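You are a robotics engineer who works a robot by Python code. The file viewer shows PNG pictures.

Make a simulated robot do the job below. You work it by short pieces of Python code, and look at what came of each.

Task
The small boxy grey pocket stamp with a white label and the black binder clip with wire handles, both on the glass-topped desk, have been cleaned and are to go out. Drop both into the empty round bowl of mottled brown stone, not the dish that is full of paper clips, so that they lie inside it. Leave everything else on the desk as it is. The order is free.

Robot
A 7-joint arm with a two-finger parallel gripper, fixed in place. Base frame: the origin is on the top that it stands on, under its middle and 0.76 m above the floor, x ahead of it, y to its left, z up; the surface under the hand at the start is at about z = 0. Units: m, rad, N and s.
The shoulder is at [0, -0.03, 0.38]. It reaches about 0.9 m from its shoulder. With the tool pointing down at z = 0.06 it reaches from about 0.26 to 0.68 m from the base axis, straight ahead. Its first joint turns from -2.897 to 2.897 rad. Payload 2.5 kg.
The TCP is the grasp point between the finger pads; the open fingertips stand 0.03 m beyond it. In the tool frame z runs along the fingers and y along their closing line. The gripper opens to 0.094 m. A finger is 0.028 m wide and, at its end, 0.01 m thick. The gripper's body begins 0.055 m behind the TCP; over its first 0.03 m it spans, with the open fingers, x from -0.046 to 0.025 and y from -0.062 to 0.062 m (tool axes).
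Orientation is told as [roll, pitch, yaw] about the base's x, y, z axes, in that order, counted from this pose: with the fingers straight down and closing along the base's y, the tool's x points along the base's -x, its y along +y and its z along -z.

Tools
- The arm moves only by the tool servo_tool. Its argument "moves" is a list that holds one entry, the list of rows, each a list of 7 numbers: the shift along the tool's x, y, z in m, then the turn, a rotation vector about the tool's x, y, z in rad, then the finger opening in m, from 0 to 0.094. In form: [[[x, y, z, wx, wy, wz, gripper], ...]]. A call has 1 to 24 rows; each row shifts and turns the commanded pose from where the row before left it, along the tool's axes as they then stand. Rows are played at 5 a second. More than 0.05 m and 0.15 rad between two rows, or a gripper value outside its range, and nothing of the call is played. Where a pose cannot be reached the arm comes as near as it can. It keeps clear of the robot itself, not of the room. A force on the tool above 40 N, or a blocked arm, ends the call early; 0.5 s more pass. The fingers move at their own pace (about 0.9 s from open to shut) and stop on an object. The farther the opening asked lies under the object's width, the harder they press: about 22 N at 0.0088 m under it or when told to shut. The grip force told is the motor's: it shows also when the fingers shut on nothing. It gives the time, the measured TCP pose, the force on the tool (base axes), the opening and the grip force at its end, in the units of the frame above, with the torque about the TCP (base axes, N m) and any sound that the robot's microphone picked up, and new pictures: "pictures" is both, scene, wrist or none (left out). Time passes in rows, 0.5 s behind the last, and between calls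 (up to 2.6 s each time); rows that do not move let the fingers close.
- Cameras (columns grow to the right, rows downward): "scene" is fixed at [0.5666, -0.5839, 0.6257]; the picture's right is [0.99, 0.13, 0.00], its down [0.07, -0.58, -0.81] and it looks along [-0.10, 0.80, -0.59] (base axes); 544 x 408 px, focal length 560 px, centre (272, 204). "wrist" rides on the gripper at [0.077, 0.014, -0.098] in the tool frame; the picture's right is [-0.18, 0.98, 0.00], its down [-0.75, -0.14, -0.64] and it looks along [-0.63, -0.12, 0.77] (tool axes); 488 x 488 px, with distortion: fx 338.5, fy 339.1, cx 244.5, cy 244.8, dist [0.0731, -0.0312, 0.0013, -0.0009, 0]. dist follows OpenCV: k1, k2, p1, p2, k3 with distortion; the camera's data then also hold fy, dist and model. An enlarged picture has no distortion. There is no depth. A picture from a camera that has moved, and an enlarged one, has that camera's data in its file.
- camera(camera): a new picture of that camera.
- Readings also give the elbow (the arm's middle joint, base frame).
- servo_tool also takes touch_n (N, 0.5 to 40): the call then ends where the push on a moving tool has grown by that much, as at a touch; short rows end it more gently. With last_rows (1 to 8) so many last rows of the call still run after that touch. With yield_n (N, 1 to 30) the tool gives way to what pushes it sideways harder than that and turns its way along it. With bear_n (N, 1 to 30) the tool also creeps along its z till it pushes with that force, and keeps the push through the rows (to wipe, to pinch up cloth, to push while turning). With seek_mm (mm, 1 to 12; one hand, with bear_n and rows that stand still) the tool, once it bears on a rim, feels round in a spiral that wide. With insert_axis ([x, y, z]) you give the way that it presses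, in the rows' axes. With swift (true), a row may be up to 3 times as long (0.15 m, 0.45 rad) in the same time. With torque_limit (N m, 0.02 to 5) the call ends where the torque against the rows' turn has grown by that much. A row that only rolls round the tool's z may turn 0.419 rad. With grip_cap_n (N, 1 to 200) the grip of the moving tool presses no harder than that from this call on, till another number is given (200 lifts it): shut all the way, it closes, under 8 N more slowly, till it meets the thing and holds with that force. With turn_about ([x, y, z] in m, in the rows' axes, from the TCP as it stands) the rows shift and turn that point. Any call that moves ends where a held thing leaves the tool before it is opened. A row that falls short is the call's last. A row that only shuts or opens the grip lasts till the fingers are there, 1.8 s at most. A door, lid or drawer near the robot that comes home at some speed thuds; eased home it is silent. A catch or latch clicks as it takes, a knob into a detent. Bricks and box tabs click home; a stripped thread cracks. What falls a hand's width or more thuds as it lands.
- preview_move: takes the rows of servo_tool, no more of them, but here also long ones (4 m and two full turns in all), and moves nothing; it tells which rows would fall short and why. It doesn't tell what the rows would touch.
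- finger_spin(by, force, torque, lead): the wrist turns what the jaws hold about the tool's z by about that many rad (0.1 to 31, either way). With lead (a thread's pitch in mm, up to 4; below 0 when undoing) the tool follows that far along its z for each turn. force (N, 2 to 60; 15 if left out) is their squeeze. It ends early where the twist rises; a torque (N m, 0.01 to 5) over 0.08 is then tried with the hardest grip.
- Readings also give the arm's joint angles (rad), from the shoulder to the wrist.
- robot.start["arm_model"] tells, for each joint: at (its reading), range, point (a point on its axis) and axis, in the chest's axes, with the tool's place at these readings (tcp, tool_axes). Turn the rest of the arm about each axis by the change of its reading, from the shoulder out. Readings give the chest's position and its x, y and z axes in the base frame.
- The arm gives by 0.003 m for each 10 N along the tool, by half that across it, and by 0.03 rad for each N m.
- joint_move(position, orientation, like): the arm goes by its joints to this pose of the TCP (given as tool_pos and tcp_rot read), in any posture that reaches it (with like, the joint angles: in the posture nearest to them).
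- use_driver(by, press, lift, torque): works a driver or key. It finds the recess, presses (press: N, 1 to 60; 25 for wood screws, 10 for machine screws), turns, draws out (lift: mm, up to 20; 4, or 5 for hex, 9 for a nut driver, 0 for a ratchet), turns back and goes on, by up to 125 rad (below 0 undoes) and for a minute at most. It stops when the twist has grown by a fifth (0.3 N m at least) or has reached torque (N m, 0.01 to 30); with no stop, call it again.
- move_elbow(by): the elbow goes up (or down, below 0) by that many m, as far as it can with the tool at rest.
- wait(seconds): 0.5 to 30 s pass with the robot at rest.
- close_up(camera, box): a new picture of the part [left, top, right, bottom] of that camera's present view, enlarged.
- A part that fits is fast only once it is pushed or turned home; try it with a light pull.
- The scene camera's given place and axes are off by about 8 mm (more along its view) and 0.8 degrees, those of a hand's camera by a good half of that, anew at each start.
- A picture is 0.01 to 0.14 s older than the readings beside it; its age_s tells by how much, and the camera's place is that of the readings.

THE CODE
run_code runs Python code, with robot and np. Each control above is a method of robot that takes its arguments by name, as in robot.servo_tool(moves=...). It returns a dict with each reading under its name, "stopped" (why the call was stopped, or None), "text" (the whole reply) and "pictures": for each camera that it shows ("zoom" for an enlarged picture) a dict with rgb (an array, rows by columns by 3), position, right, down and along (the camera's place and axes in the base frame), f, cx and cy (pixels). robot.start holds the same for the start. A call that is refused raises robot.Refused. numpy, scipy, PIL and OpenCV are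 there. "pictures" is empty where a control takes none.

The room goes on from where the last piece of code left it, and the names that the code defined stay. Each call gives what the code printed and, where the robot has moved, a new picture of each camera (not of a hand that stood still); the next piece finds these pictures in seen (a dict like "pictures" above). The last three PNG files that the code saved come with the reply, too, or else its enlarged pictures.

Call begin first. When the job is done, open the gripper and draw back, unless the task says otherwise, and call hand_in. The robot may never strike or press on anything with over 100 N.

Request:
begin()

```text
The code runs in /workdir/runs/start0.
time: 0.0
tool_pos: [0.345, 0.1462, 0.3386]
tcp_rot: [0.001, 0.001, 0.0]
contact_force: [0.4, -0.1, 0.1]
wrist_torque: [0.02, -0.02, 0.01]
gripper_width: 0.094
gripper_force: 0.0
joint angles: [-0.454, 0.225, 0.021, 2.059, -0.005, 0.857, 0.478]
elbow: [0.1056, 0.0205, 0.7271]
chest position: [-0.0001, -0.0001, 0.3793]
chest axes: [[1.0, 0.0, 0.0], [0.0, 1.0, 0.0], [0.0, 0.0, 1.0]]
at 0 s; pictures: scene, wrist
```

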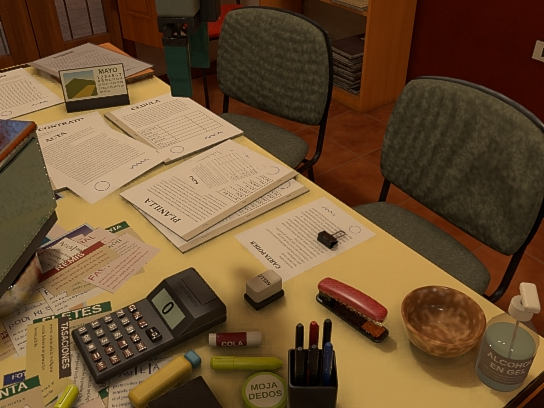

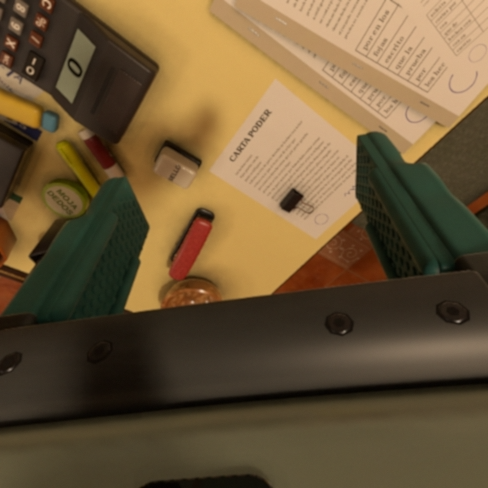

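```python
s=robot.start
print(s.keys())
for k,v in s['pictures'].items():
    print(k,{a:b for a,b in v.items() if a!='rgb'})
print(s['arm_model'])
r=robot.close_up(camera='scene',box=[220,180,400,330])
r=robot.close_up(camera='scene',box=[370,250,544,400])
r=robot.close_up(camera='wrist',box=[130,110,350,330])
```

```text
dict_keys(['stopped', 'text', 'time', 'tool_pos', 'tcp_rot', 'contact_force', 'wrist_torque', 'gripper_width', 'gripper_force', 'joint angles', 'elbow', 'chest position', 'chest axes', 'pictures', 'arm_model'])
scene {'position': array([ 0.5666, -0.5839,  0.6257]), 'right': array([0.992 , 0.1265, 0.    ]), 'down': array([ 0.0743, -0.5828, -0.8092]), 'along': array([-0.1024,  0.8027, -0.5876]), 'f': 560.5, 'cx': 272.0, 'cy': 204.0, 'age_s': 0.101}
wrist {'position': array([0.2676, 0.1612, 0.4377]), 'right': array([0.1848, 0.9827, 0.0021]), 'down': array([ 0.7536, -0.1432,  0.6417]), 'along': array([ 0.6309, -0.117 , -0.767 ]), 'f': 338.5, 'cx': 244.5, 'cy': 244.8, 'fy': 339.1, 'dist': array([ 0.0731, -0.0312,  0.0013, -0.0009,  0.    ]), 'model': 'radial', 'age_s': 0.032}
{'at': [-0.45344, 0.2255, 0.02164, 2.05931, -0.00489, 0.85643, 0.4777], 'range': [[-2.86234, 2.86234], [-1.46608, 2.05949], [-2.56563, 2.56563], [0.03491, 2.56563], [-2.86234, 2.86234], [-2.00713, 2.00713], [-3.00197, 3.00197]], 'point': [[0.0, -0.03, -0.11], [0.0, -0.03, 0.0], [0.0221, -0.0193, 0.1069], [0.1058, 0.0225, 0.3481], [0.1972, 0.0696, 0.3083], [0.3451, 0.1464, 0.1639], [0.3451, 0.1465, 0.0939]], 'axis': [[0.0, 0.0, -1.0], [-0.438, 0.899, 0.0], [0.2011, 0.098, 0.9747], [-0.4569, 0.8895, 0.0048], [0.6708, 0.3481, -0.6549], [-0.4597, 0.8881, 0.0012], [-0.0002, 0.0012, -1.0]], 'slides': [False, False, False, False, False, False, False], 'tcp': [0.3451, 0.1466, -0.0411], 'tool_axes':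 [[-1.0, -0.0001, 0.0002], [-0.0001, 1.0, 0.0012], [-0.0002, 0.0012, -1.0]]}
at 0 s; pictures: 002_zoom.png, 003_zoom.png, 004_zoom.png
```

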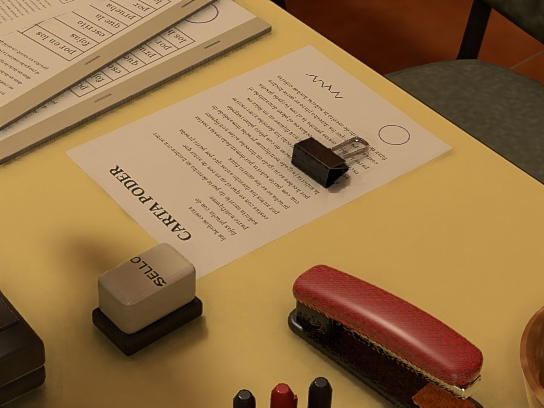

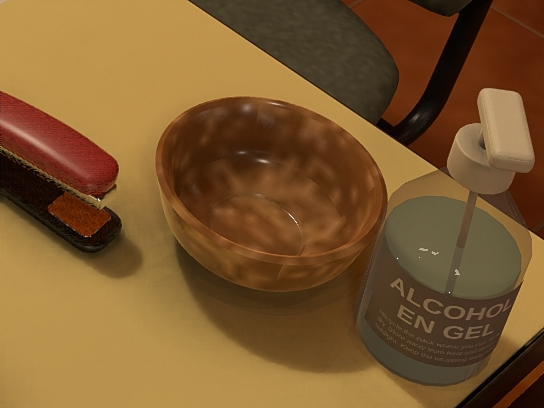

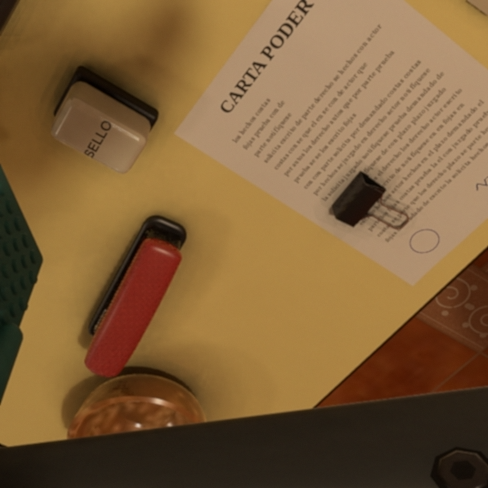

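```python
import cv2
from PIL import Image
from scipy.spatial.transform import Rotation as Rot
def ray(p,u,v):
    if 'dist' in p and p.get('dist') is not None:
        K=np.array([[p['f'],0,p['cx']],[0,p.get('fy',p['f']),p['cy']],[0,0,1]])
        x,y=cv2.undistortPoints(np.array([[[u,v]]],float),K,np.array(p['dist']))[0,0]
    else:
        x=(u-p['cx'])/p['f'];y=(v-p['cy'])/p.get('fy',p['f'])
    d=x*np.array(p['right'])+y*np.array(p['down'])+np.array(p['along'])
    return np.array(p['position']),d/np.linalg.norm(d)
def onz(p,u,v,z=0):
    o,d=ray(p,u,v);return o+d*(z-o[2])/d[2]
def tri(*obs):
    A=np.zeros((3,3));b=np.zeros(3);rs=[]
    for p,u,v in obs:
        o,d=ray(p,u,v);M=np.eye(3)-np.outer(d,d);A+=M;b+=M@o;rs.append((M,o))
    X=np.linalg.solve(A,b)
    return X.round(4),[round(float(np.linalg.norm(M@(X-o))),4) for M,o in rs]
def proj(p,X):
    d=np.array(X)-p['position'];c=np.array([d@p['right'],d@p['down'],d@p['along']])
    if 'dist' in p and p.get('dist') is not None:
        K=np.array([[p['f'],0,p['cx']],[0,p.get('fy',p['f']),p['cy']],[0,0,1]])
        return cv2.projectPoints(c[None],np.zeros(3),np.zeros(3),K,np.array(p['dist']))[0][0,0]
    return np.array([p['cx']+p['f']*c[0]/c[2],p['cy']+p.get('fy',p['f'])*c[1]/c[2]])
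S0=s['pictures']['scene'];W0=s['pictures']['wrist']
print('clip',tri((S0,327,239),(W0,291,200)))
print('stamp top',tri((S0,265,280),(W0,175,168)))
print('paper corners',tri((S0,234.5,237),(W0,276,80)),tri((S0,376,234),(W0,316,238)),tri((S0,284,281),(W0,211,171)))
for n,(u,v,z) in dict(bowl=(443,315,0.045),gel=(505,372,0),stapler=(352,298,0.04),pens=(313,365,0.09),bowlL=(402,308,.045),bowlR=(486,325,.045)).items(): print(n,onz(S0,u,v,z))
```

```text
clip (array([ 0.5628,  0.1823, -0.006 ]), [0.0045, 0.0045])
stamp top (array([0.4689, 0.0342, 0.023 ]), [0.0087, 0.0087])
paper corners (array([ 0.395 ,  0.1816, -0.0178]), [0.0062, 0.0062]) (array([ 0.6506,  0.2167, -0.0131]), [0.0036, 0.0036]) (array([ 0.4967,  0.0728, -0.0116]), [0.0064, 0.0064])
bowl [ 0.73351307 -0.02026333  0.045     ]
gel [ 0.81702125 -0.07091311  0.        ]
stapler [0.60842244 0.00156242 0.04      ]
pens [ 0.56105117 -0.16284087  0.09      ]
bowlL [ 0.67795219 -0.01409683  0.045     ]
bowlR [ 0.78933615 -0.03146615  0.045     ]
at 0 s; pictures: none, as the robot has not moved
```

```python
R0=np.diag([-1.,1,-1])
def Rof(rpy): return Rot.from_euler('xyz',rpy).as_matrix()@R0
def rpyof(R): return Rot.from_matrix(R@R0.T).as_euler('xyz')
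st={'pos':np.array(s['tool_pos']),'R':Rof(s['tcp_rot']),'g':0.094,'last':s}
def upd(r):
    st['pos']=np.array(r['tool_pos']);st['R']=Rof(r['tcp_rot']);st['last']=r
def rows_to(pos,R,g,step=0.04,astep=0.12,p0=None,Ra=None):
    p0=st['pos'] if p0 is None else p0;Ra=st['R'] if Ra is None else Ra
    pos=np.array(pos,float)
    rv=Rot.from_matrix(Ra.T@R).as_rotvec()
    n=int(max(1,np.ceil(np.linalg.norm(pos-p0)/step),np.ceil(np.linalg.norm(rv)/astep)))
    rows=[];Rc=Ra.copy();dR=Rot.from_rotvec(rv/n).as_matrix()
    for i in range(n):
        rows.append([*map(float,Rc.T@(pos-p0)/n),*map(float,rv/n),float(g)]);Rc=Rc@dR
    return rows
def show(r):
    print({k:r.get(k) for k in ['stopped','time','tool_pos','tcp_rot','contact_force','gripper_width','gripper_force','joint angles','elbow']})
    if 'sound' in r['text'].lower() or 'short' in r['text'].lower(): print(r['text'])
def go(pos,rpy=None,g=None,step=0.04,astep=0.12,R=None,pictures=None,**kw):
    if R is None: R=st['R'] if rpy is None else Rof(rpy)
    if g is not None: st['g']=g
    rows=rows_to(pos,R,st['g'],step,astep)
    while rows:
        ch,rows=rows[:24],rows[24:]
        k=dict(kw)
        if pictures and not rows: k['pictures']=pictures
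        r=robot.servo_tool(moves=[ch],**k);upd(r)
        if r['stopped']: break
    show(r);return r
def prev(pos,rpy=None,R=None):
    if R is None: R=Rof(rpy)
    rv=Rot.from_matrix(st['R'].T@R).as_rotvec()
    r=robot.preview_move(moves=[[[*map(float,st['R'].T@(np.array(pos)-st['pos'])),*map(float,rv),st['g']]]])
    print(pos,rpy,r['text'])
prev([0.45,0.0,0.30],[0,0,0])
prev([0.45,0.0,0.33],[0,0.4,0])
for pt in (0,-0.2,-0.35,-0.5): prev([0.735,-0.02,0.07],[0,pt,0])
r=go([0.42,-0.02,0.33],[0,0.0,0],pictures='wrist');W1=r['pictures']['wrist']
```

```text
[0.45, 0.0, 0.3] [0, 0, 0] every row is in reach
[0.45, 0.0, 0.33] [0, 0.4, 0] every row is in reach
[0.735, -0.02, 0.07] [0, 0, 0] would fall short: row 1 (row 1: the arm is stretched; short by 0.058 m and 0.0 rad; no clear posture reaches the last pose from here)
[0.735, -0.02, 0.07] [0, -0.2, 0] would fall short: row 1 (row 1: the arm is stretched; short by 0.011 m and 0.0 rad; no clear posture reaches the last pose from here; it does with the tool turned by [0.0, -0.524, 0.0] rad about the base axes)
[0.735, -0.02, 0.07] [0, -0.35, 0] every row is in reach
[0.735, -0.02, 0.07] [0, -0.5, 0] every row is in reach
{'stopped': None, 'time': 1.5, 'tool_pos': [0.419, -0.0204, 0.3292], 'tcp_rot': [0.002, 0.002, 0.0], 'contact_force': [-0.7, -0.5, -0.1], 'gripper_width': 0.094, 'gripper_force': 0.0, 'joint angles': [-0.101, 0.316, -0.098, 1.958, 0.044, 0.869, -0.019], 'elbow': [0.1474, -0.0188, 0.7158]}
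at 2 s; pictures: scene, wrist
```

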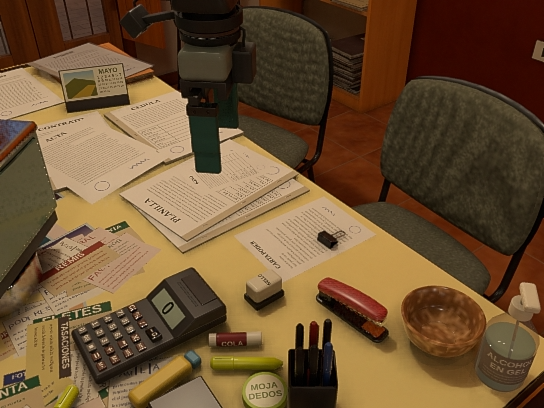

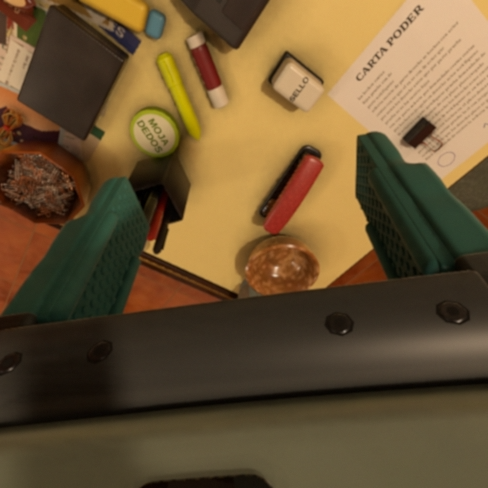

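```python
r=go([0.42,0.03,0.17],[0,0.0,0],pictures='wrist');W2=r['pictures']['wrist']
Image.fromarray(W2['rgb']).resize((976,976),Image.LANCZOS).save('w2.png')
r=go([0.50,0.03,0.17],[0,0.0,0],pictures='wrist');W3=r['pictures']['wrist']
Image.fromarray(W3['rgb']).resize((976,976),Image.LANCZOS).save('w3.png')
```

```text
{'stopped': None, 'time': 3.0, 'tool_pos': [0.4221, 0.0313, 0.1705], 'tcp_rot': [-0.001, 0.001, 0.0], 'contact_force': [-0.7, 0.0, 0.1], 'gripper_width': 0.094, 'gripper_force': 0.0, 'joint angles': [-0.187, 0.648, -0.056, 2.037, 0.077, 0.461, 0.075], 'elbow': [0.2468, 0.0153, 0.6486]}
{'stopped': None, 'time': 3.8, 'tool_pos': [0.4988, 0.0293, 0.171], 'tcp_rot': [0.002, 0.002, 0.001], 'contact_force': [0.1, -0.3, -0.6], 'gripper_width': 0.094, 'gripper_force': 0.0, 'joint angles': [-0.157, 0.775, -0.056, 1.735, 0.068, 0.635, 0.063], 'elbow': [0.2781, 0.013, 0.6148]}
at 4 s; pictures: scene, wrist, w2.png, w3.png
```

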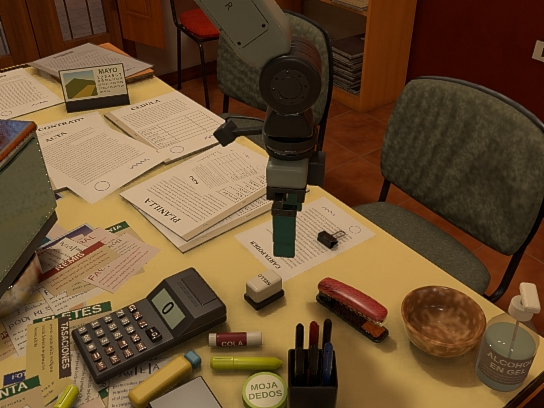

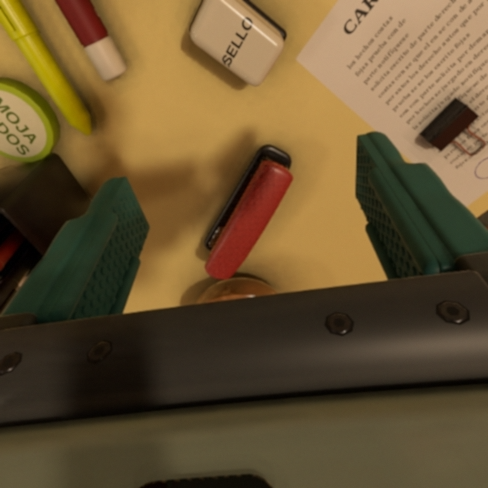

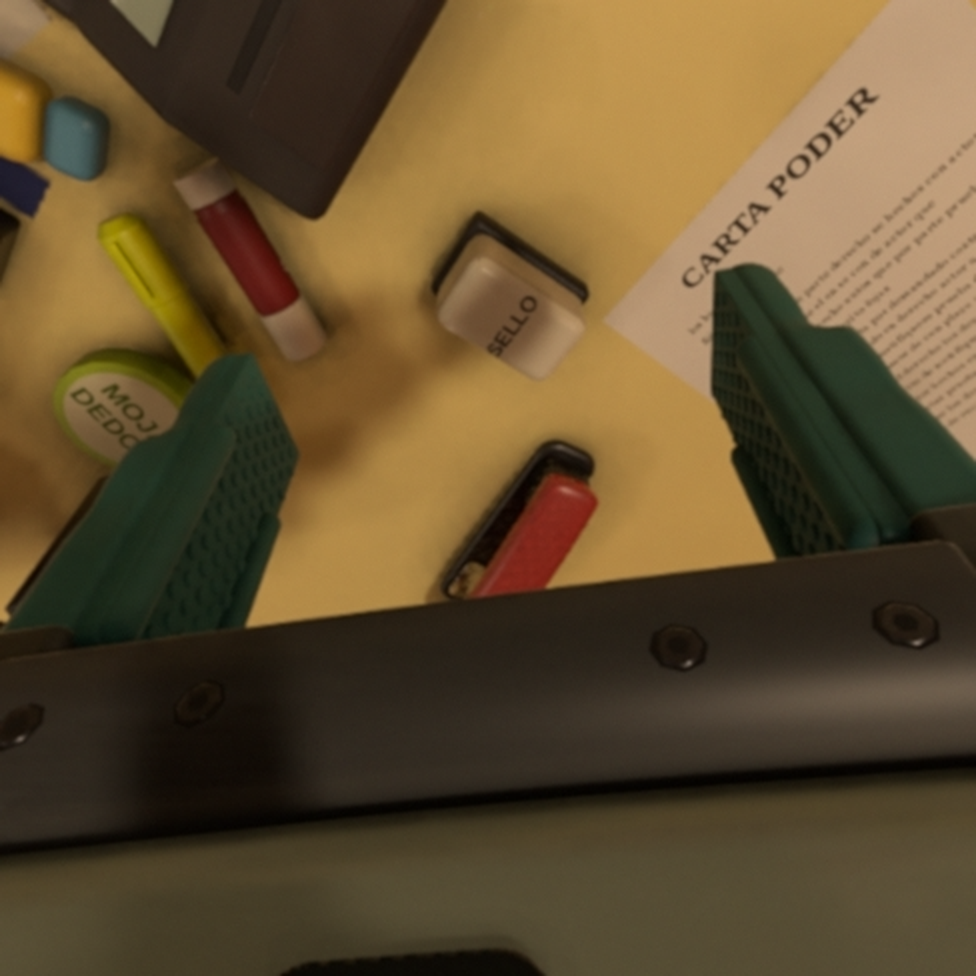

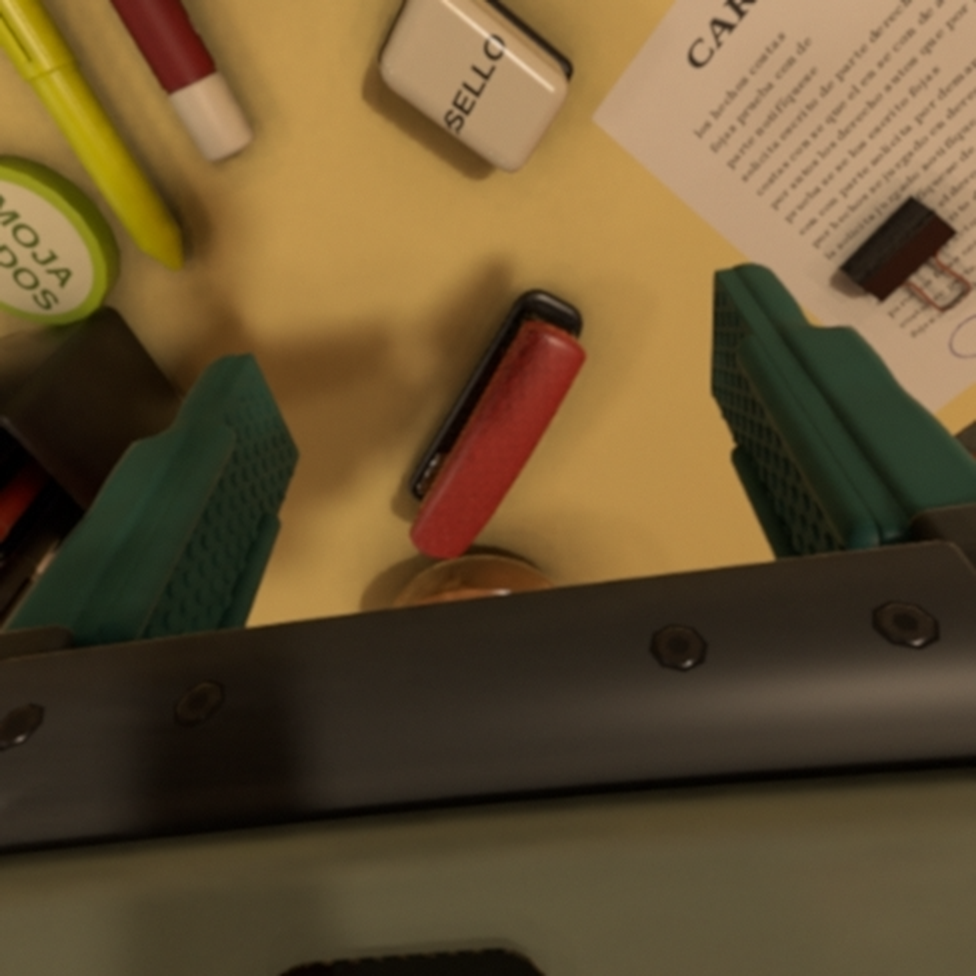

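```python
print('paper corner',tri((W2,605/2,320/2),(W3,593/2,119/2),(W0,211,171),(W1,329,94)))
print('S of sello',tri((W2,497/2,347/2),(W3,455/2,120/2)))
print('O of sello',tri((W2,529/2,303/2),(W3,492/2,47/2)))
for n,(u,v) in dict(a=(478,211),b=(588,291),c=(432,288)).items(): print(n,onz(W2,u/2,v/2,0.008))
for n,(u,v) in dict(a=(378,65),b=(512,173),c=(570,90)).items(): print(n,onz(W3,u/2,v/2,0.035))
for n,(u,v) in dict(a=(436,315),b=(540,381),c=(585,325),d=(480,253)).items(): print(n,onz(W2,u/2,v/2,0.035))
print('clip',tri((W3,897/2,248/2),(W0,291,200),(W1,419,132)))
r=go([0.50,0.16,0.17],[0,0.0,0],pictures='wrist');W4=r['pictures']['wrist']
Image.fromarray(W4['rgb']).resize((976,976),Image.LANCZOS).save('w4.png')
u,v=proj(W4,[0.56,0.18,0.005]);print(u,v)
z=robot.close_up(camera='wrist',box=[int(u-50),int(v-50),int(u+50),int(v+50)]);Z4=z['pictures']['zoom']
Image.fromarray(Z4['rgb']).save('z4.png')
```

```text
paper corner (array([ 0.4855,  0.071 , -0.0048]), [0.0007, 0.0018, 0.0017, 0.0009])
S of sello (array([0.4679, 0.025 , 0.0354]), [0.0007, 0.0007])
O of sello (array([0.4518, 0.0395, 0.0374]), [0.0008, 0.0008])
a [0.42663708 0.02621176 0.008     ]
b [0.46478079 0.06343961 0.008     ]
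c [0.45207063 0.0024566  0.008     ]
a [0.45037389 0.00536387 0.035     ]
b [0.48573216 0.03898671 0.035     ]
c [0.46664683 0.05952714 0.035     ]
a [0.45123266 0.00591636 0.035     ]
b [0.48574591 0.03972261 0.035     ]
c [0.46527473 0.05932867 0.035     ]
d [0.4318927  0.02619363 0.035     ]
clip (array([0.5502, 0.1796, 0.0043]), [0.001, 0.0008, 0.0003])
{'stopped': None, 'time': 5.0, 'tool_pos': [0.5002, 0.1606, 0.1688], 'tcp_rot': [0.0, -0.007, 0.0], 'contact_force': [-0.2, 0.3, -0.2], 'gripper_width': 0.094, 'gripper_force': 0.1, 'joint angles': [-0.414, 0.836, -0.073, 1.604, 0.08, 0.696, 0.304], 'elbow': [0.2717, 0.0854, 0.5979]}
280.1079275131831 163.85451508977394
at 5 s; pictures: scene, wrist, w4.png, z4.png
```

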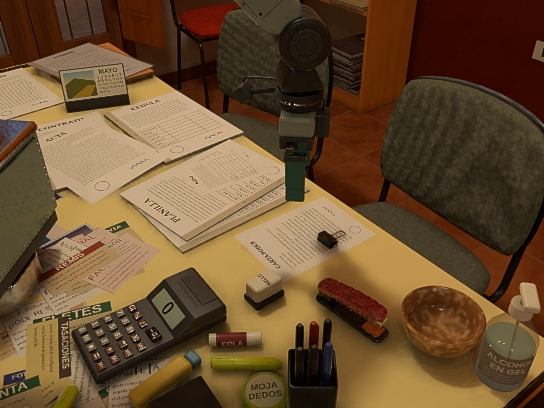

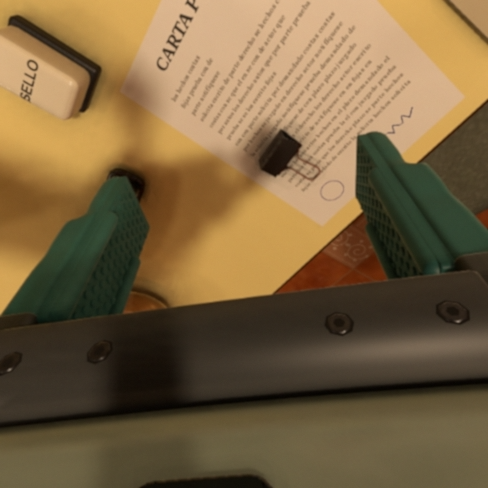

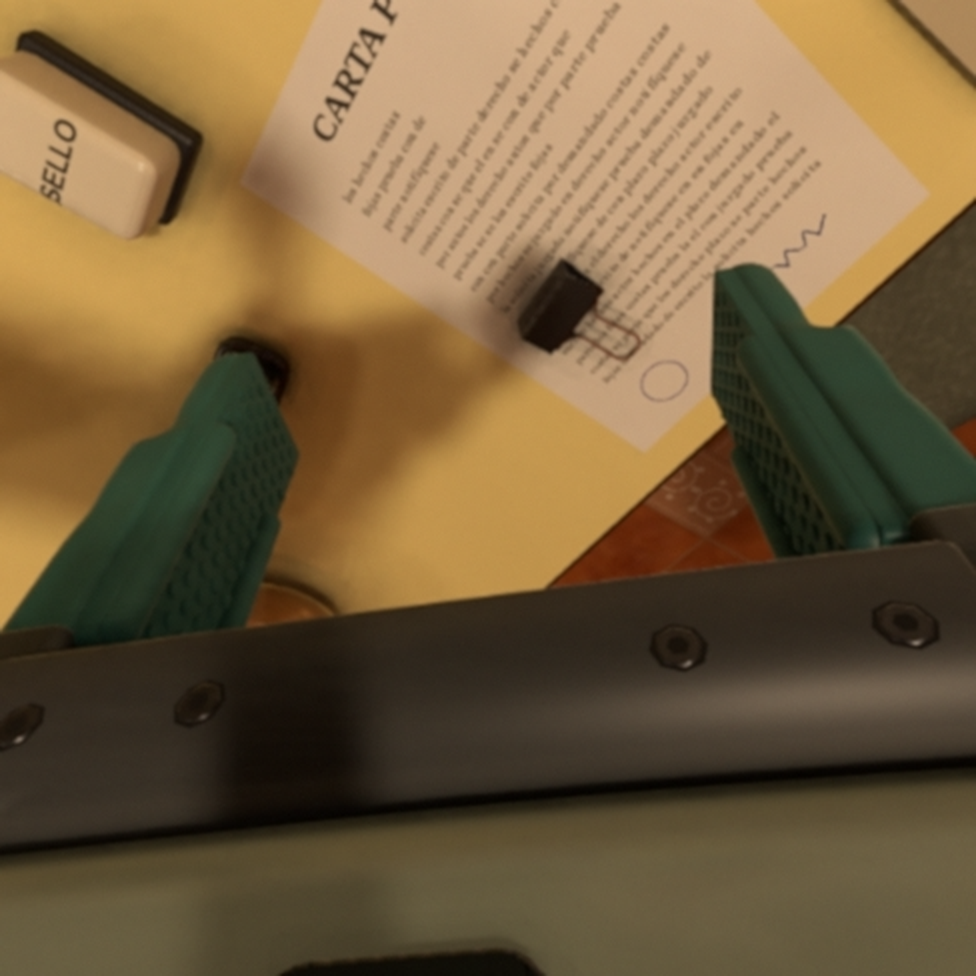

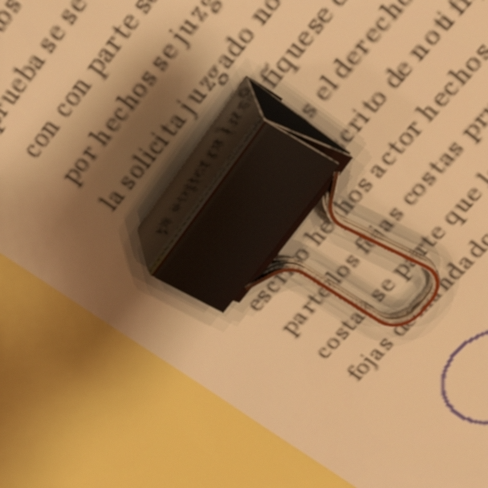

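```python
r=go([0.62,0.08,0.24],[0,0.0,0],pictures='wrist');W5=r['pictures']['wrist']
u,v=proj(W5,[0.72,-0.02,0.03]);print(u,v)
Image.fromarray(W5['rgb']).resize((976,976),Image.LANCZOS).save('w5.png')
r=go([0.64,-0.01,0.24],[0,0.0,0],pictures='wrist');W6=r['pictures']['wrist']
Image.fromarray(W6['rgb']).resize((976,976),Image.LANCZOS).save('w6.png')
```

```text
{'stopped': None, 'time': 6.4, 'tool_pos': [0.6202, 0.079, 0.2402], 'tcp_rot': [0.0, 0.004, -0.001], 'contact_force': [1.0, 0.7, 0.9], 'gripper_width': 0.094, 'gripper_force': 0.1, 'joint angles': [-0.208, 0.972, -0.07, 1.058, 0.066, 1.115, 0.14], 'elbow': [0.3185, 0.0315, 0.5544]}
171.14347327860594 199.47061092936707
{'stopped': None, 'time': 7.4, 'tool_pos': [0.6405, -0.0107, 0.2407], 'tcp_rot': [0.001, 0.0, -0.001], 'contact_force': [0.4, 0.4, 0.2], 'gripper_width': 0.094, 'gripper_force': 0.1, 'joint angles': [-0.059, 1.011, -0.066, 0.979, 0.063, 1.155, 0.0], 'elbow': [0.3272, -0.0128, 0.5429]}
at 7 s; pictures: scene, wrist, w5.png, w6.png
```

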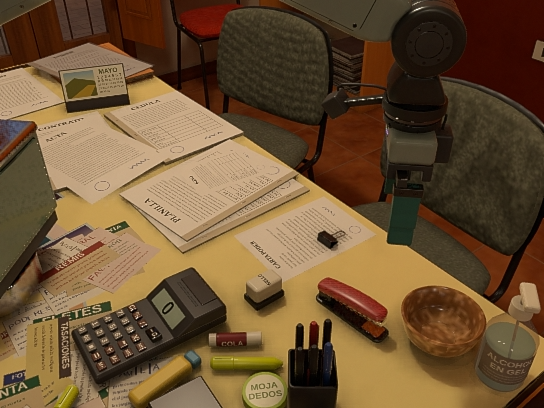

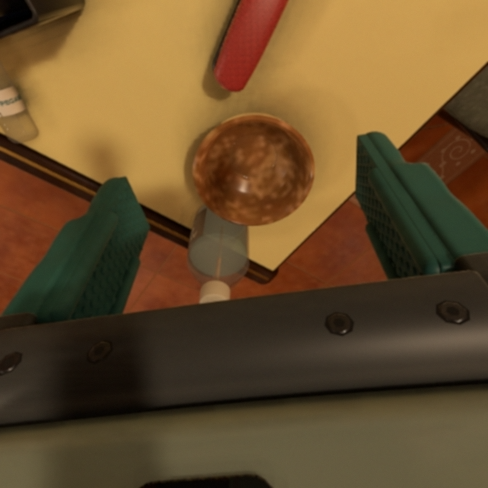

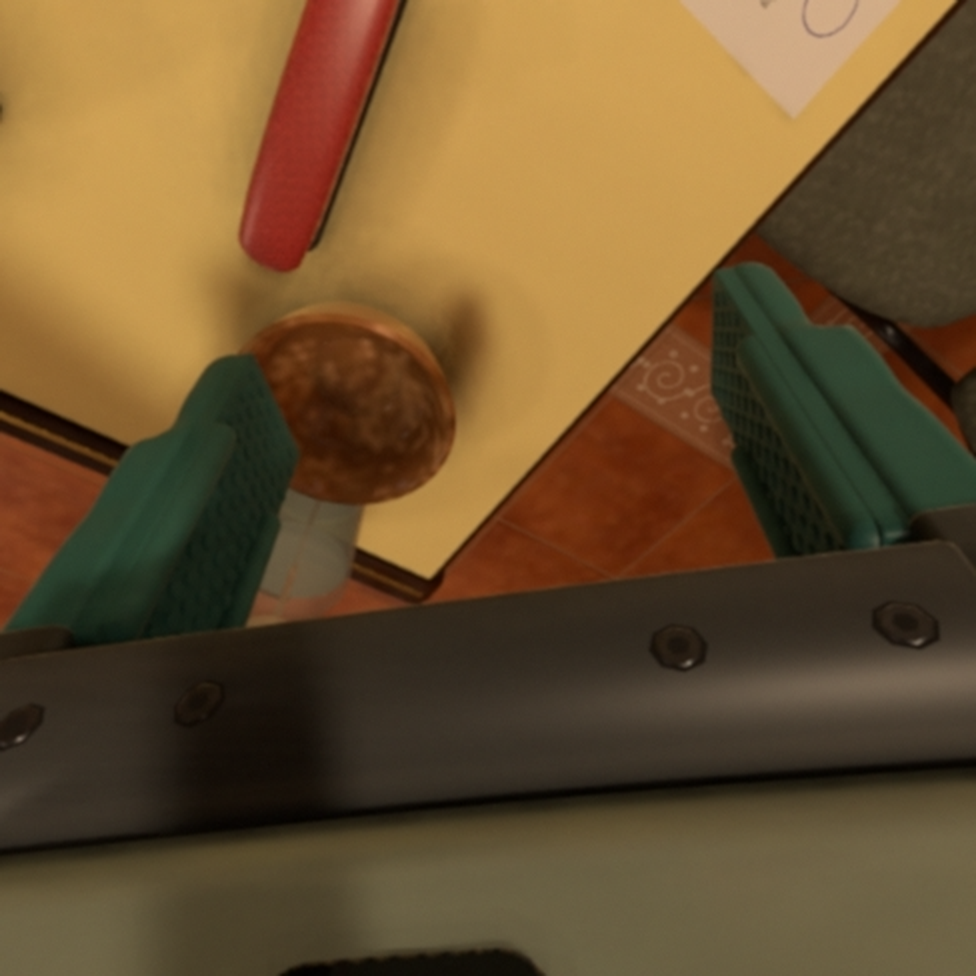

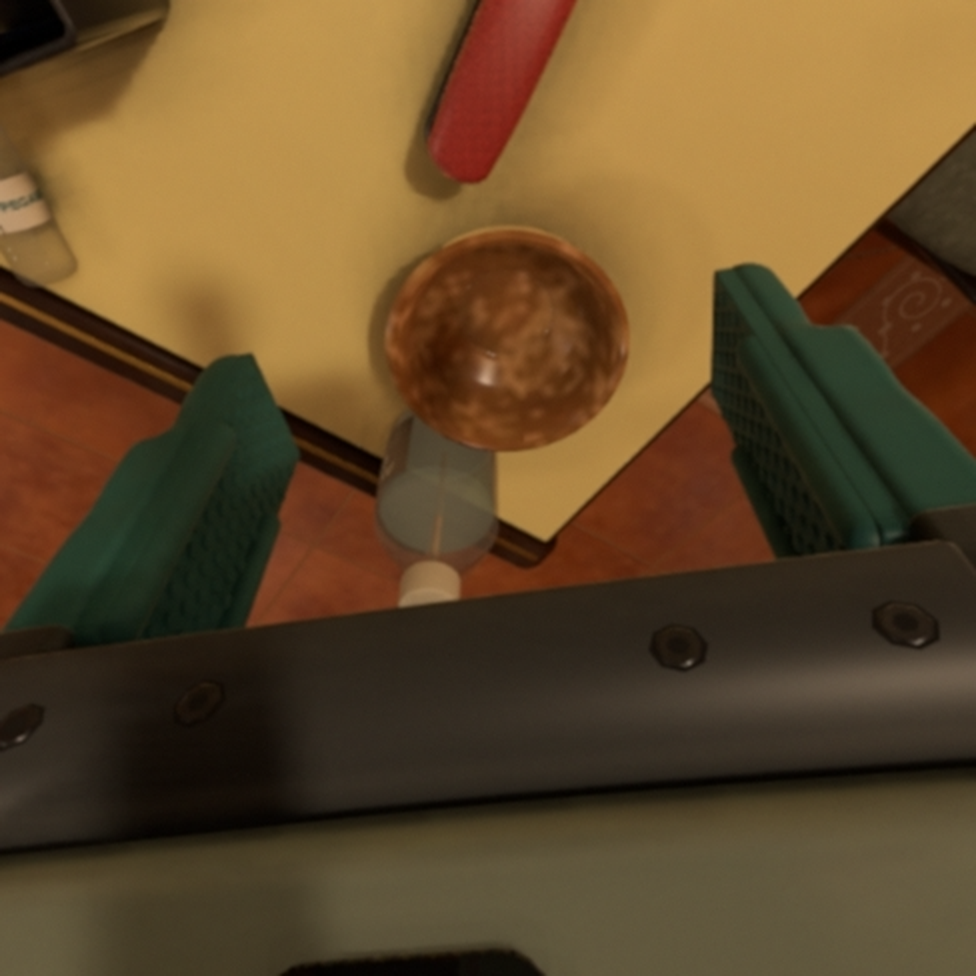

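```python
from scipy.optimize import least_squares
z=robot.close_up(camera='wrist',box=[178,95,328,245]);Z6=z['pictures']['zoom']
Image.fromarray(Z6['rgb']).resize((976,976),Image.LANCZOS).save('z6.png')
z=robot.close_up(camera='scene',box=[384,270,504,360]);ZS=z['pictures']['zoom']
Image.fromarray(ZS['rgb']).resize((1088,816),Image.LANCZOS).save('zs.png')
p6=np.array([(386,340),(400,392),(440,433),(505,450),(570,432),(615,385),(629,335),(612,282),(570,243),(510,229),(450,243),(405,285)])/2
p5=np.array([(455,420),(440,465),(405,495),(360,504),(310,497),(440,370),(400,335),(340,316),(290,325)])/2
def res(x):
    return np.array([np.linalg.norm(onz(W,u,v,x[2])[:2]-x[:2])-x[3] for W,P in((W6,p6),(W5,p5)) for u,v in P])
f=least_squares(res,[.72,-.02,.045,.055]);print(f.x,np.abs(f.fun).max())
print('desk corner',tri((W5,430/2,579/2),(W6,545/2,541/2)))
print('paper corner',tri((W5,794/2,118/2),(W4,645/2,452/2),(W0,316,238)))
print('paper corner',tri((W4,240/2,183/2),(W2,605/2,320/2),(W3,593/2,119/2)))
```

```text
[ 0.72247879 -0.01766294  0.0462728   0.05768099] 0.002774416460444948
desk corner (array([ 0.9053, -0.0203, -0.0096]), [0.0003, 0.0003])
paper corner (array([ 0.6372,  0.2132, -0.0019]), [0.0008, 0.0007, 0.0005])
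paper corner (array([ 0.4843,  0.0697, -0.003 ]), [0.0004, 0.0005, 0.0005])
at 7 s; pictures: z6.png, zs.png
```

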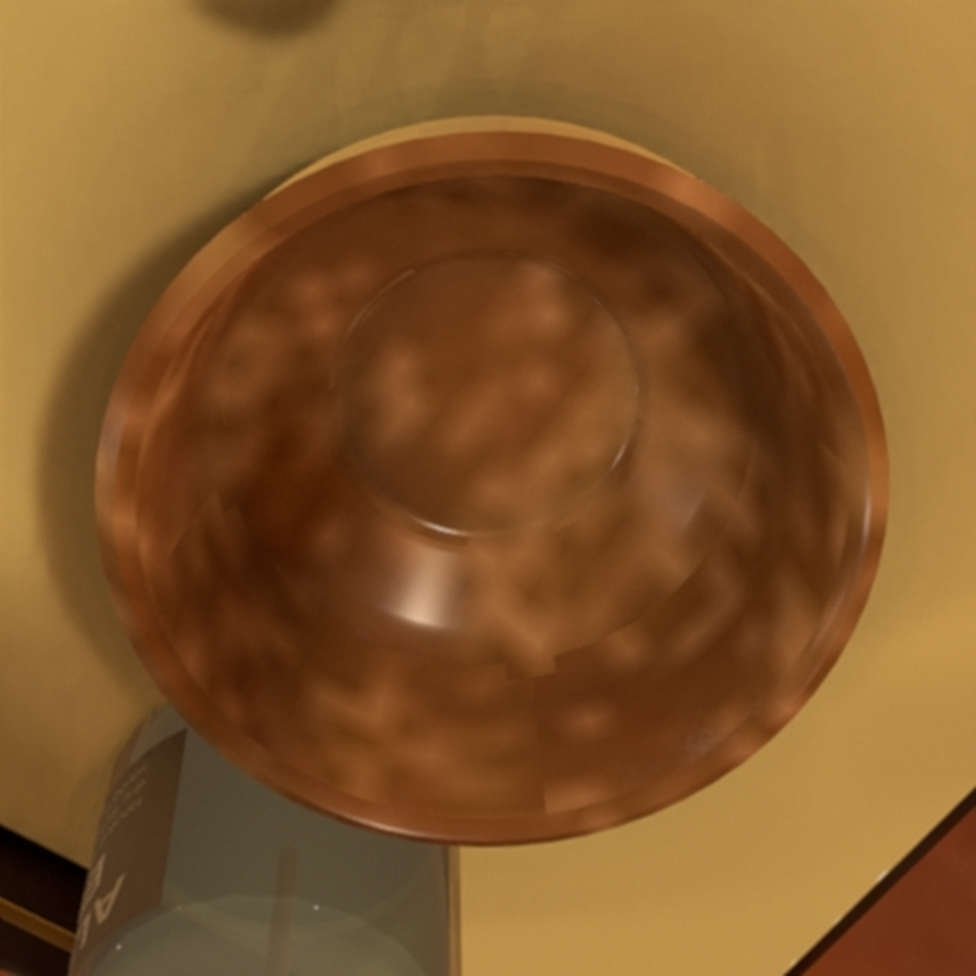

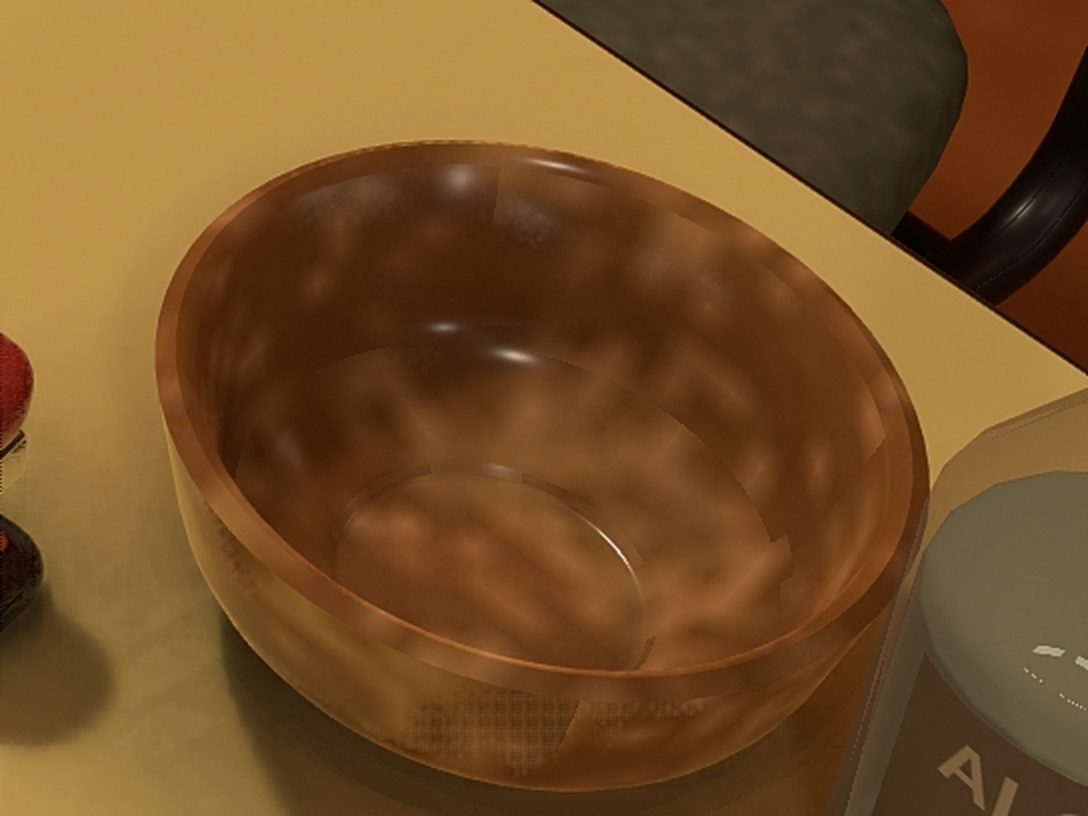

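```python
for n,(u,v,zz) in dict(backtop1=(264,120,.015),backtop2=(151,273,.015),backbot1=(247,76,0.),tip1=(349,156,0.002),tip2=(236,301,0.002),h=(425,305,0.003)).items(): print(n,onz(Z4,u,v,zz))
r=go([0.535,0.16,0.14],[0,0.0,0.75],pictures='wrist');W7=r['pictures']['wrist']
Image.fromarray(W7['rgb']).resize((976,976),Image.LANCZOS).save('w7.png')
u,v=proj(W7,[0.555,0.185,0.005]);print(u,v)
z=robot.close_up(camera='wrist',box=[int(u-60),int(v-60),int(u+60),int(v+60)]);Z7=z['pictures']['zoom']
Image.fromarray(Z7['rgb']).save('z7.png')
```

```text
backtop1 [0.53375853 0.18536369 0.015     ]
backtop2 [0.55671619 0.16382539 0.015     ]
backbot1 [0.53237443 0.18408778 0.        ]
tip1 [0.54832206 0.1992425  0.002     ]
tip2 [0.57185114 0.17731684 0.002     ]
h [0.57831786 0.21028552 0.003     ]
{'stopped': None, 'time': 9.2, 'tool_pos': [0.5346, 0.1622, 0.1385], 'tcp_rot': [-0.009, 0.0, 0.755], 'contact_force': [0.0, 0.1, 0.4], 'gripper_width': 0.094, 'gripper_force': 0.0, 'joint angles': [-0.295, 0.963, 0.086, 1.443, -0.117, 0.737, -0.326], 'elbow': [0.309, 0.0654, 0.5586]}
258.4615245263341 153.24103152299244
at 9 s; pictures: scene, wrist, w7.png, z7.png
```

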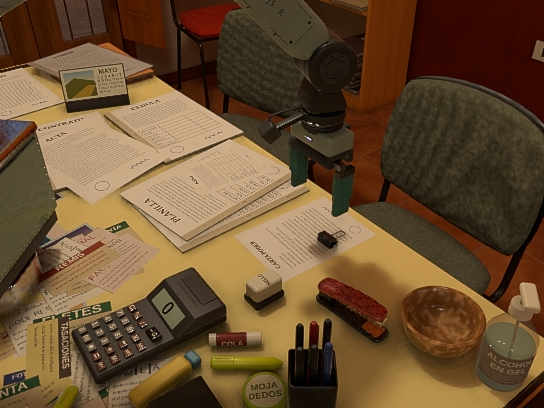

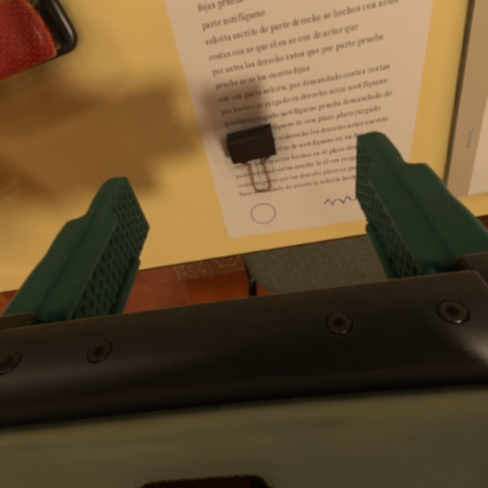

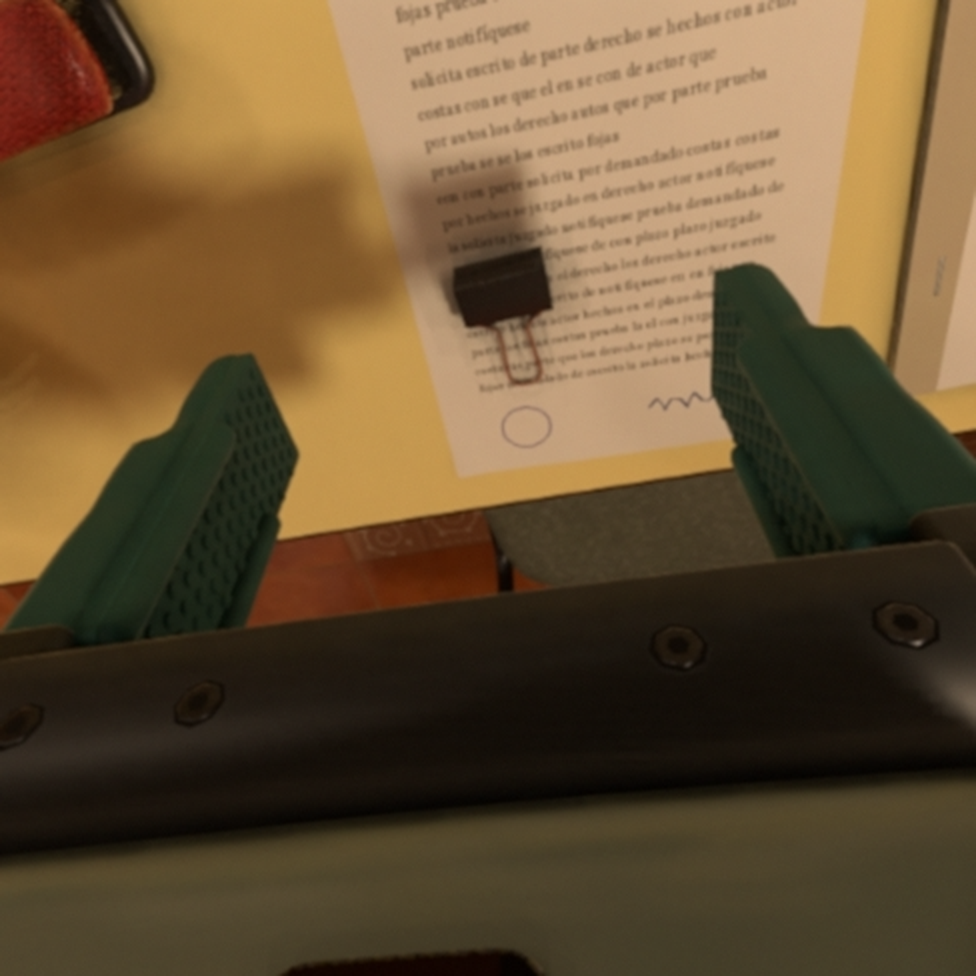

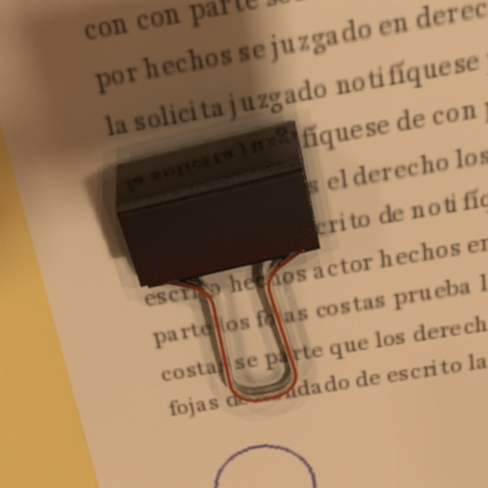

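```python
for n,(u,v,zz) in dict(backtop1=(302,168,.015),backtop2=(117,211,.015),backbot1=(295,121,0.),tip1=(319,248,0.002),tip2=(143,287,0.002),h=(265,400,0.003)).items(): print(n,onz(Z7,u,v,zz))
print(tri((Z7,302,168),(Z4,264,120)),tri((Z7,117,211),(Z4,151,273)),tri((Z7,319,248),(Z4,349,156)))
print('paper corner',onz(W7,459/2,477/2,0),onz(W4,645/2,452/2,0),onz(W5,794/2,118/2,0))
print('circle',onz(W7,526/2,427/2,0),onz(W4,665/2,381/2,0))
# finger tips in the tool frame
for nm,(u,v) in dict(Lfront=(249/2,354/2),Lback=(298/2,455/2),Rfront=(716/2,271/2),Rback=(711/2,390/2)).items():
    o,d=ray(W7,u,v);o=st['R'].T@(o-st['pos']);d=st['R'].T@d
    print(nm,o+d*(0.03-o[2])/d[2])
```

```text
backtop1 [0.53546368 0.18252884 0.015     ]
backtop2 [0.55828592 0.16083522 0.015     ]
backbot1 [0.53392196 0.18095916 0.        ]
tip1 [0.54979802 0.19746803 0.002     ]
tip2 [0.57360157 0.17479342 0.002     ]
h [0.58070989 0.20698594 0.003     ]
(array([0.539 , 0.1859, 0.0031]), [0.0, 0.0]) (array([0.5636, 0.1633, 0.002 ]), [0.0, 0.0]) (array([ 0.5525,  0.2001, -0.0063]), [0.0002, 0.0002])
paper corner [0.63778218 0.21010026 0.        ] [0.63657312 0.21328616 0.        ] [0.63627663 0.21176832 0.        ]
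circle [0.59919616 0.21980986 0.        ] [0.5976483  0.22358199 0.        ]
Lfront [ 0.01739153 -0.04821637  0.03      ]
Lback [-0.00927949 -0.04787707  0.03      ]
Rfront [0.01759464 0.04646931 0.03      ]
Rback [-0.00908581  0.04629931  0.03      ]
at 9 s; pictures: none, as the robot has not moved
```

```python
def fix(p,R):
    q=dict(p);q['position']=np.array(p['position'])+R@np.array([-0.0043,0.0008,0]);return q
r=go([0.557,0.1814,0.065],[0,0.0,0.81],g=0.056,step=0.02)
r=go([0.557,0.1814,0.065],[0,0.0,0.81],pictures='wrist');W8=fix(r['pictures']['wrist'],st['R'])
Image.fromarray(W8['rgb']).resize((976,976),Image.LANCZOS).save('w8.png')
z=robot.close_up(camera='scene',box=[280,180,380,265]);Image.fromarray(z['pictures']['zoom']['rgb']).save('zs.png')
```

```text
{'stopped': None, 'time': 10.4, 'tool_pos': [0.5568, 0.1808, 0.0652], 'tcp_rot': [0.009, 0.001, 0.807], 'contact_force': [-0.8, 0.3, -0.5], 'gripper_width': 0.056, 'gripper_force': 0.0, 'joint angles': [-0.3, 1.176, 0.103, 1.236, -0.131, 0.738, -0.37], 'elbow': [0.3341, 0.0782, 0.487]}
{'stopped': None, 'time': 10.9, 'tool_pos': [0.5573, 0.1813, 0.0651], 'tcp_rot': [-0.004, -0.002, 0.808], 'contact_force': [-0.5, 0.1, 0.7], 'gripper_width': 0.056, 'gripper_force': 0.0, 'joint angles': [-0.309, 1.175, 0.094, 1.239, -0.134, 0.73, -0.361], 'elbow': [0.3329, 0.0803, 0.4887]}
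at 11 s; pictures: scene, wrist, w8.png, zs.png
```

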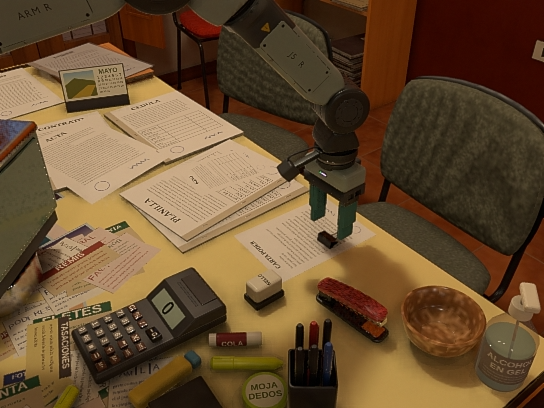

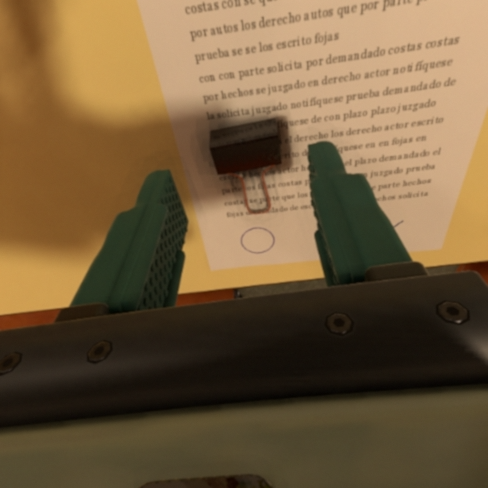

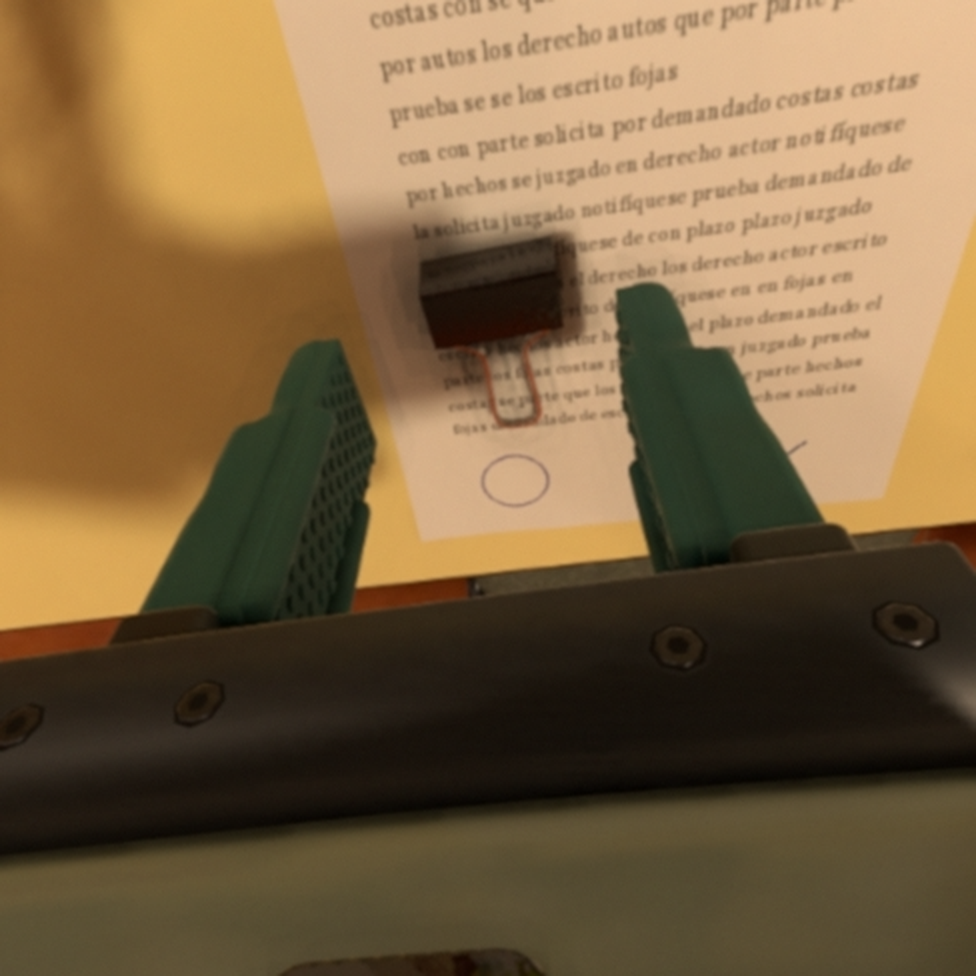

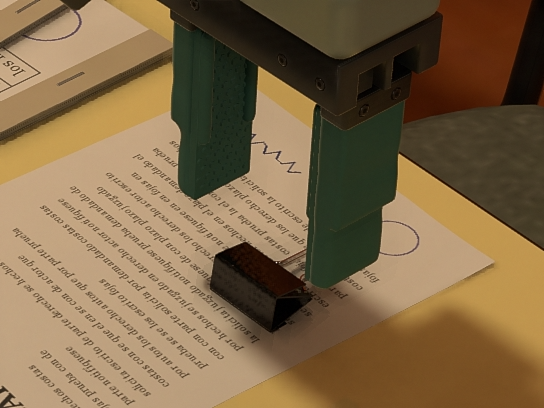

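```python
for n,(u,v,zz) in dict(bt1=(557,270,.015),bt2=(420,295,.015),bb1=(555,236,0.),bb2=(420,262,0),t1=(561,327,0.002),t2=(436,349,0.002)).items():
    X=onz(W8,u/2,v/2,zz);print(n,X.round(4),(st['R'].T@(X-st['pos'])).round(4))
r=go([0.5565,0.1808,0.042],[0,0.0,0.81],step=0.01,touch_n=4)
if not r['stopped']:
    r=go([0.5565,0.1808,0.028],[0,0.0,0.81],step=0.0015,touch_n=2.5)
print(r['text'])
```

```text
bt1 [0.5366 0.1862 0.015 ] [0.0109 0.0185 0.05  ]
bt2 [0.5596 0.1643 0.015 ] [ 0.0108 -0.0132  0.0501]
bb1 [0.5346 0.1853 0.    ] [0.0129 0.0194 0.065 ]
bb2 [0.5588 0.1624 0.    ] [ 0.0127 -0.0139  0.0651]
t1 [0.5512 0.2007 0.002 ] [-0.0097  0.0181  0.063 ]
t2 [0.5754 0.1778 0.002 ] [-0.0099 -0.0153  0.0632]
{'stopped': None, 'time': 12.2, 'tool_pos': [0.5571, 0.1809, 0.0429], 'tcp_rot': [-0.004, 0.0, 0.808], 'contact_force': [-0.3, 0.4, 0.6], 'gripper_width': 0.056, 'gripper_force': 0.0, 'joint angles': [-0.312, 1.223, 0.093, 1.216, -0.138, 0.705, -0.36], 'elbow': [0.3372, 0.0828, 0.4695]}
{'stopped': "stopped in row 10: the force on the tool changed by as much as was asked; the commanded pose now lies on the row's line, as far along as the tool got", 'time': 14.7, 'tool_pos': [0.5574, 0.1803, 0.0317], 'tcp_rot': [0.001, 0.001, 0.812], 'contact_force': [0.1, -0.9, 0.6], 'gripper_width': 0.056, 'gripper_force': 0.0, 'joint angles': [-0.311, 1.25, 0.094, 1.196, -0.14, 0.702, -0.365], 'elbow': [0.3383, 0.0835, 0.462]}
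time: 14.7
tool_pos: [0.5574, 0.1803, 0.0317]
tcp_rot: [0.001, 0.001, 0.812]
contact_force: [0.1, -0.9, 0.6]
wrist_torque: [0.02, 0.05, 0.0]
gripper_width: 0.056
gripper_force: 0.0
joint angles: [-0.311, 1.25, 0.094, 1.196, -0.14, 0.702, -0.365]
elbow: [0.3383, 0.0835, 0.462]
joints allow a turn about the tool's z of: [4.014, -3.142]
chest position: [-0.0001, -0.0001, 0.3793]
chest axes: [[1.0, 0.0, 0.0], [0.0, 1.0, 0.0], [0.0, 0.0, 1.0]]
stopped in row 10: the force on the tool changed by as much as was asked; the commanded pose now lies on the row's line, as far along as the tool got
at 15 s; pictures: scene, wrist
```

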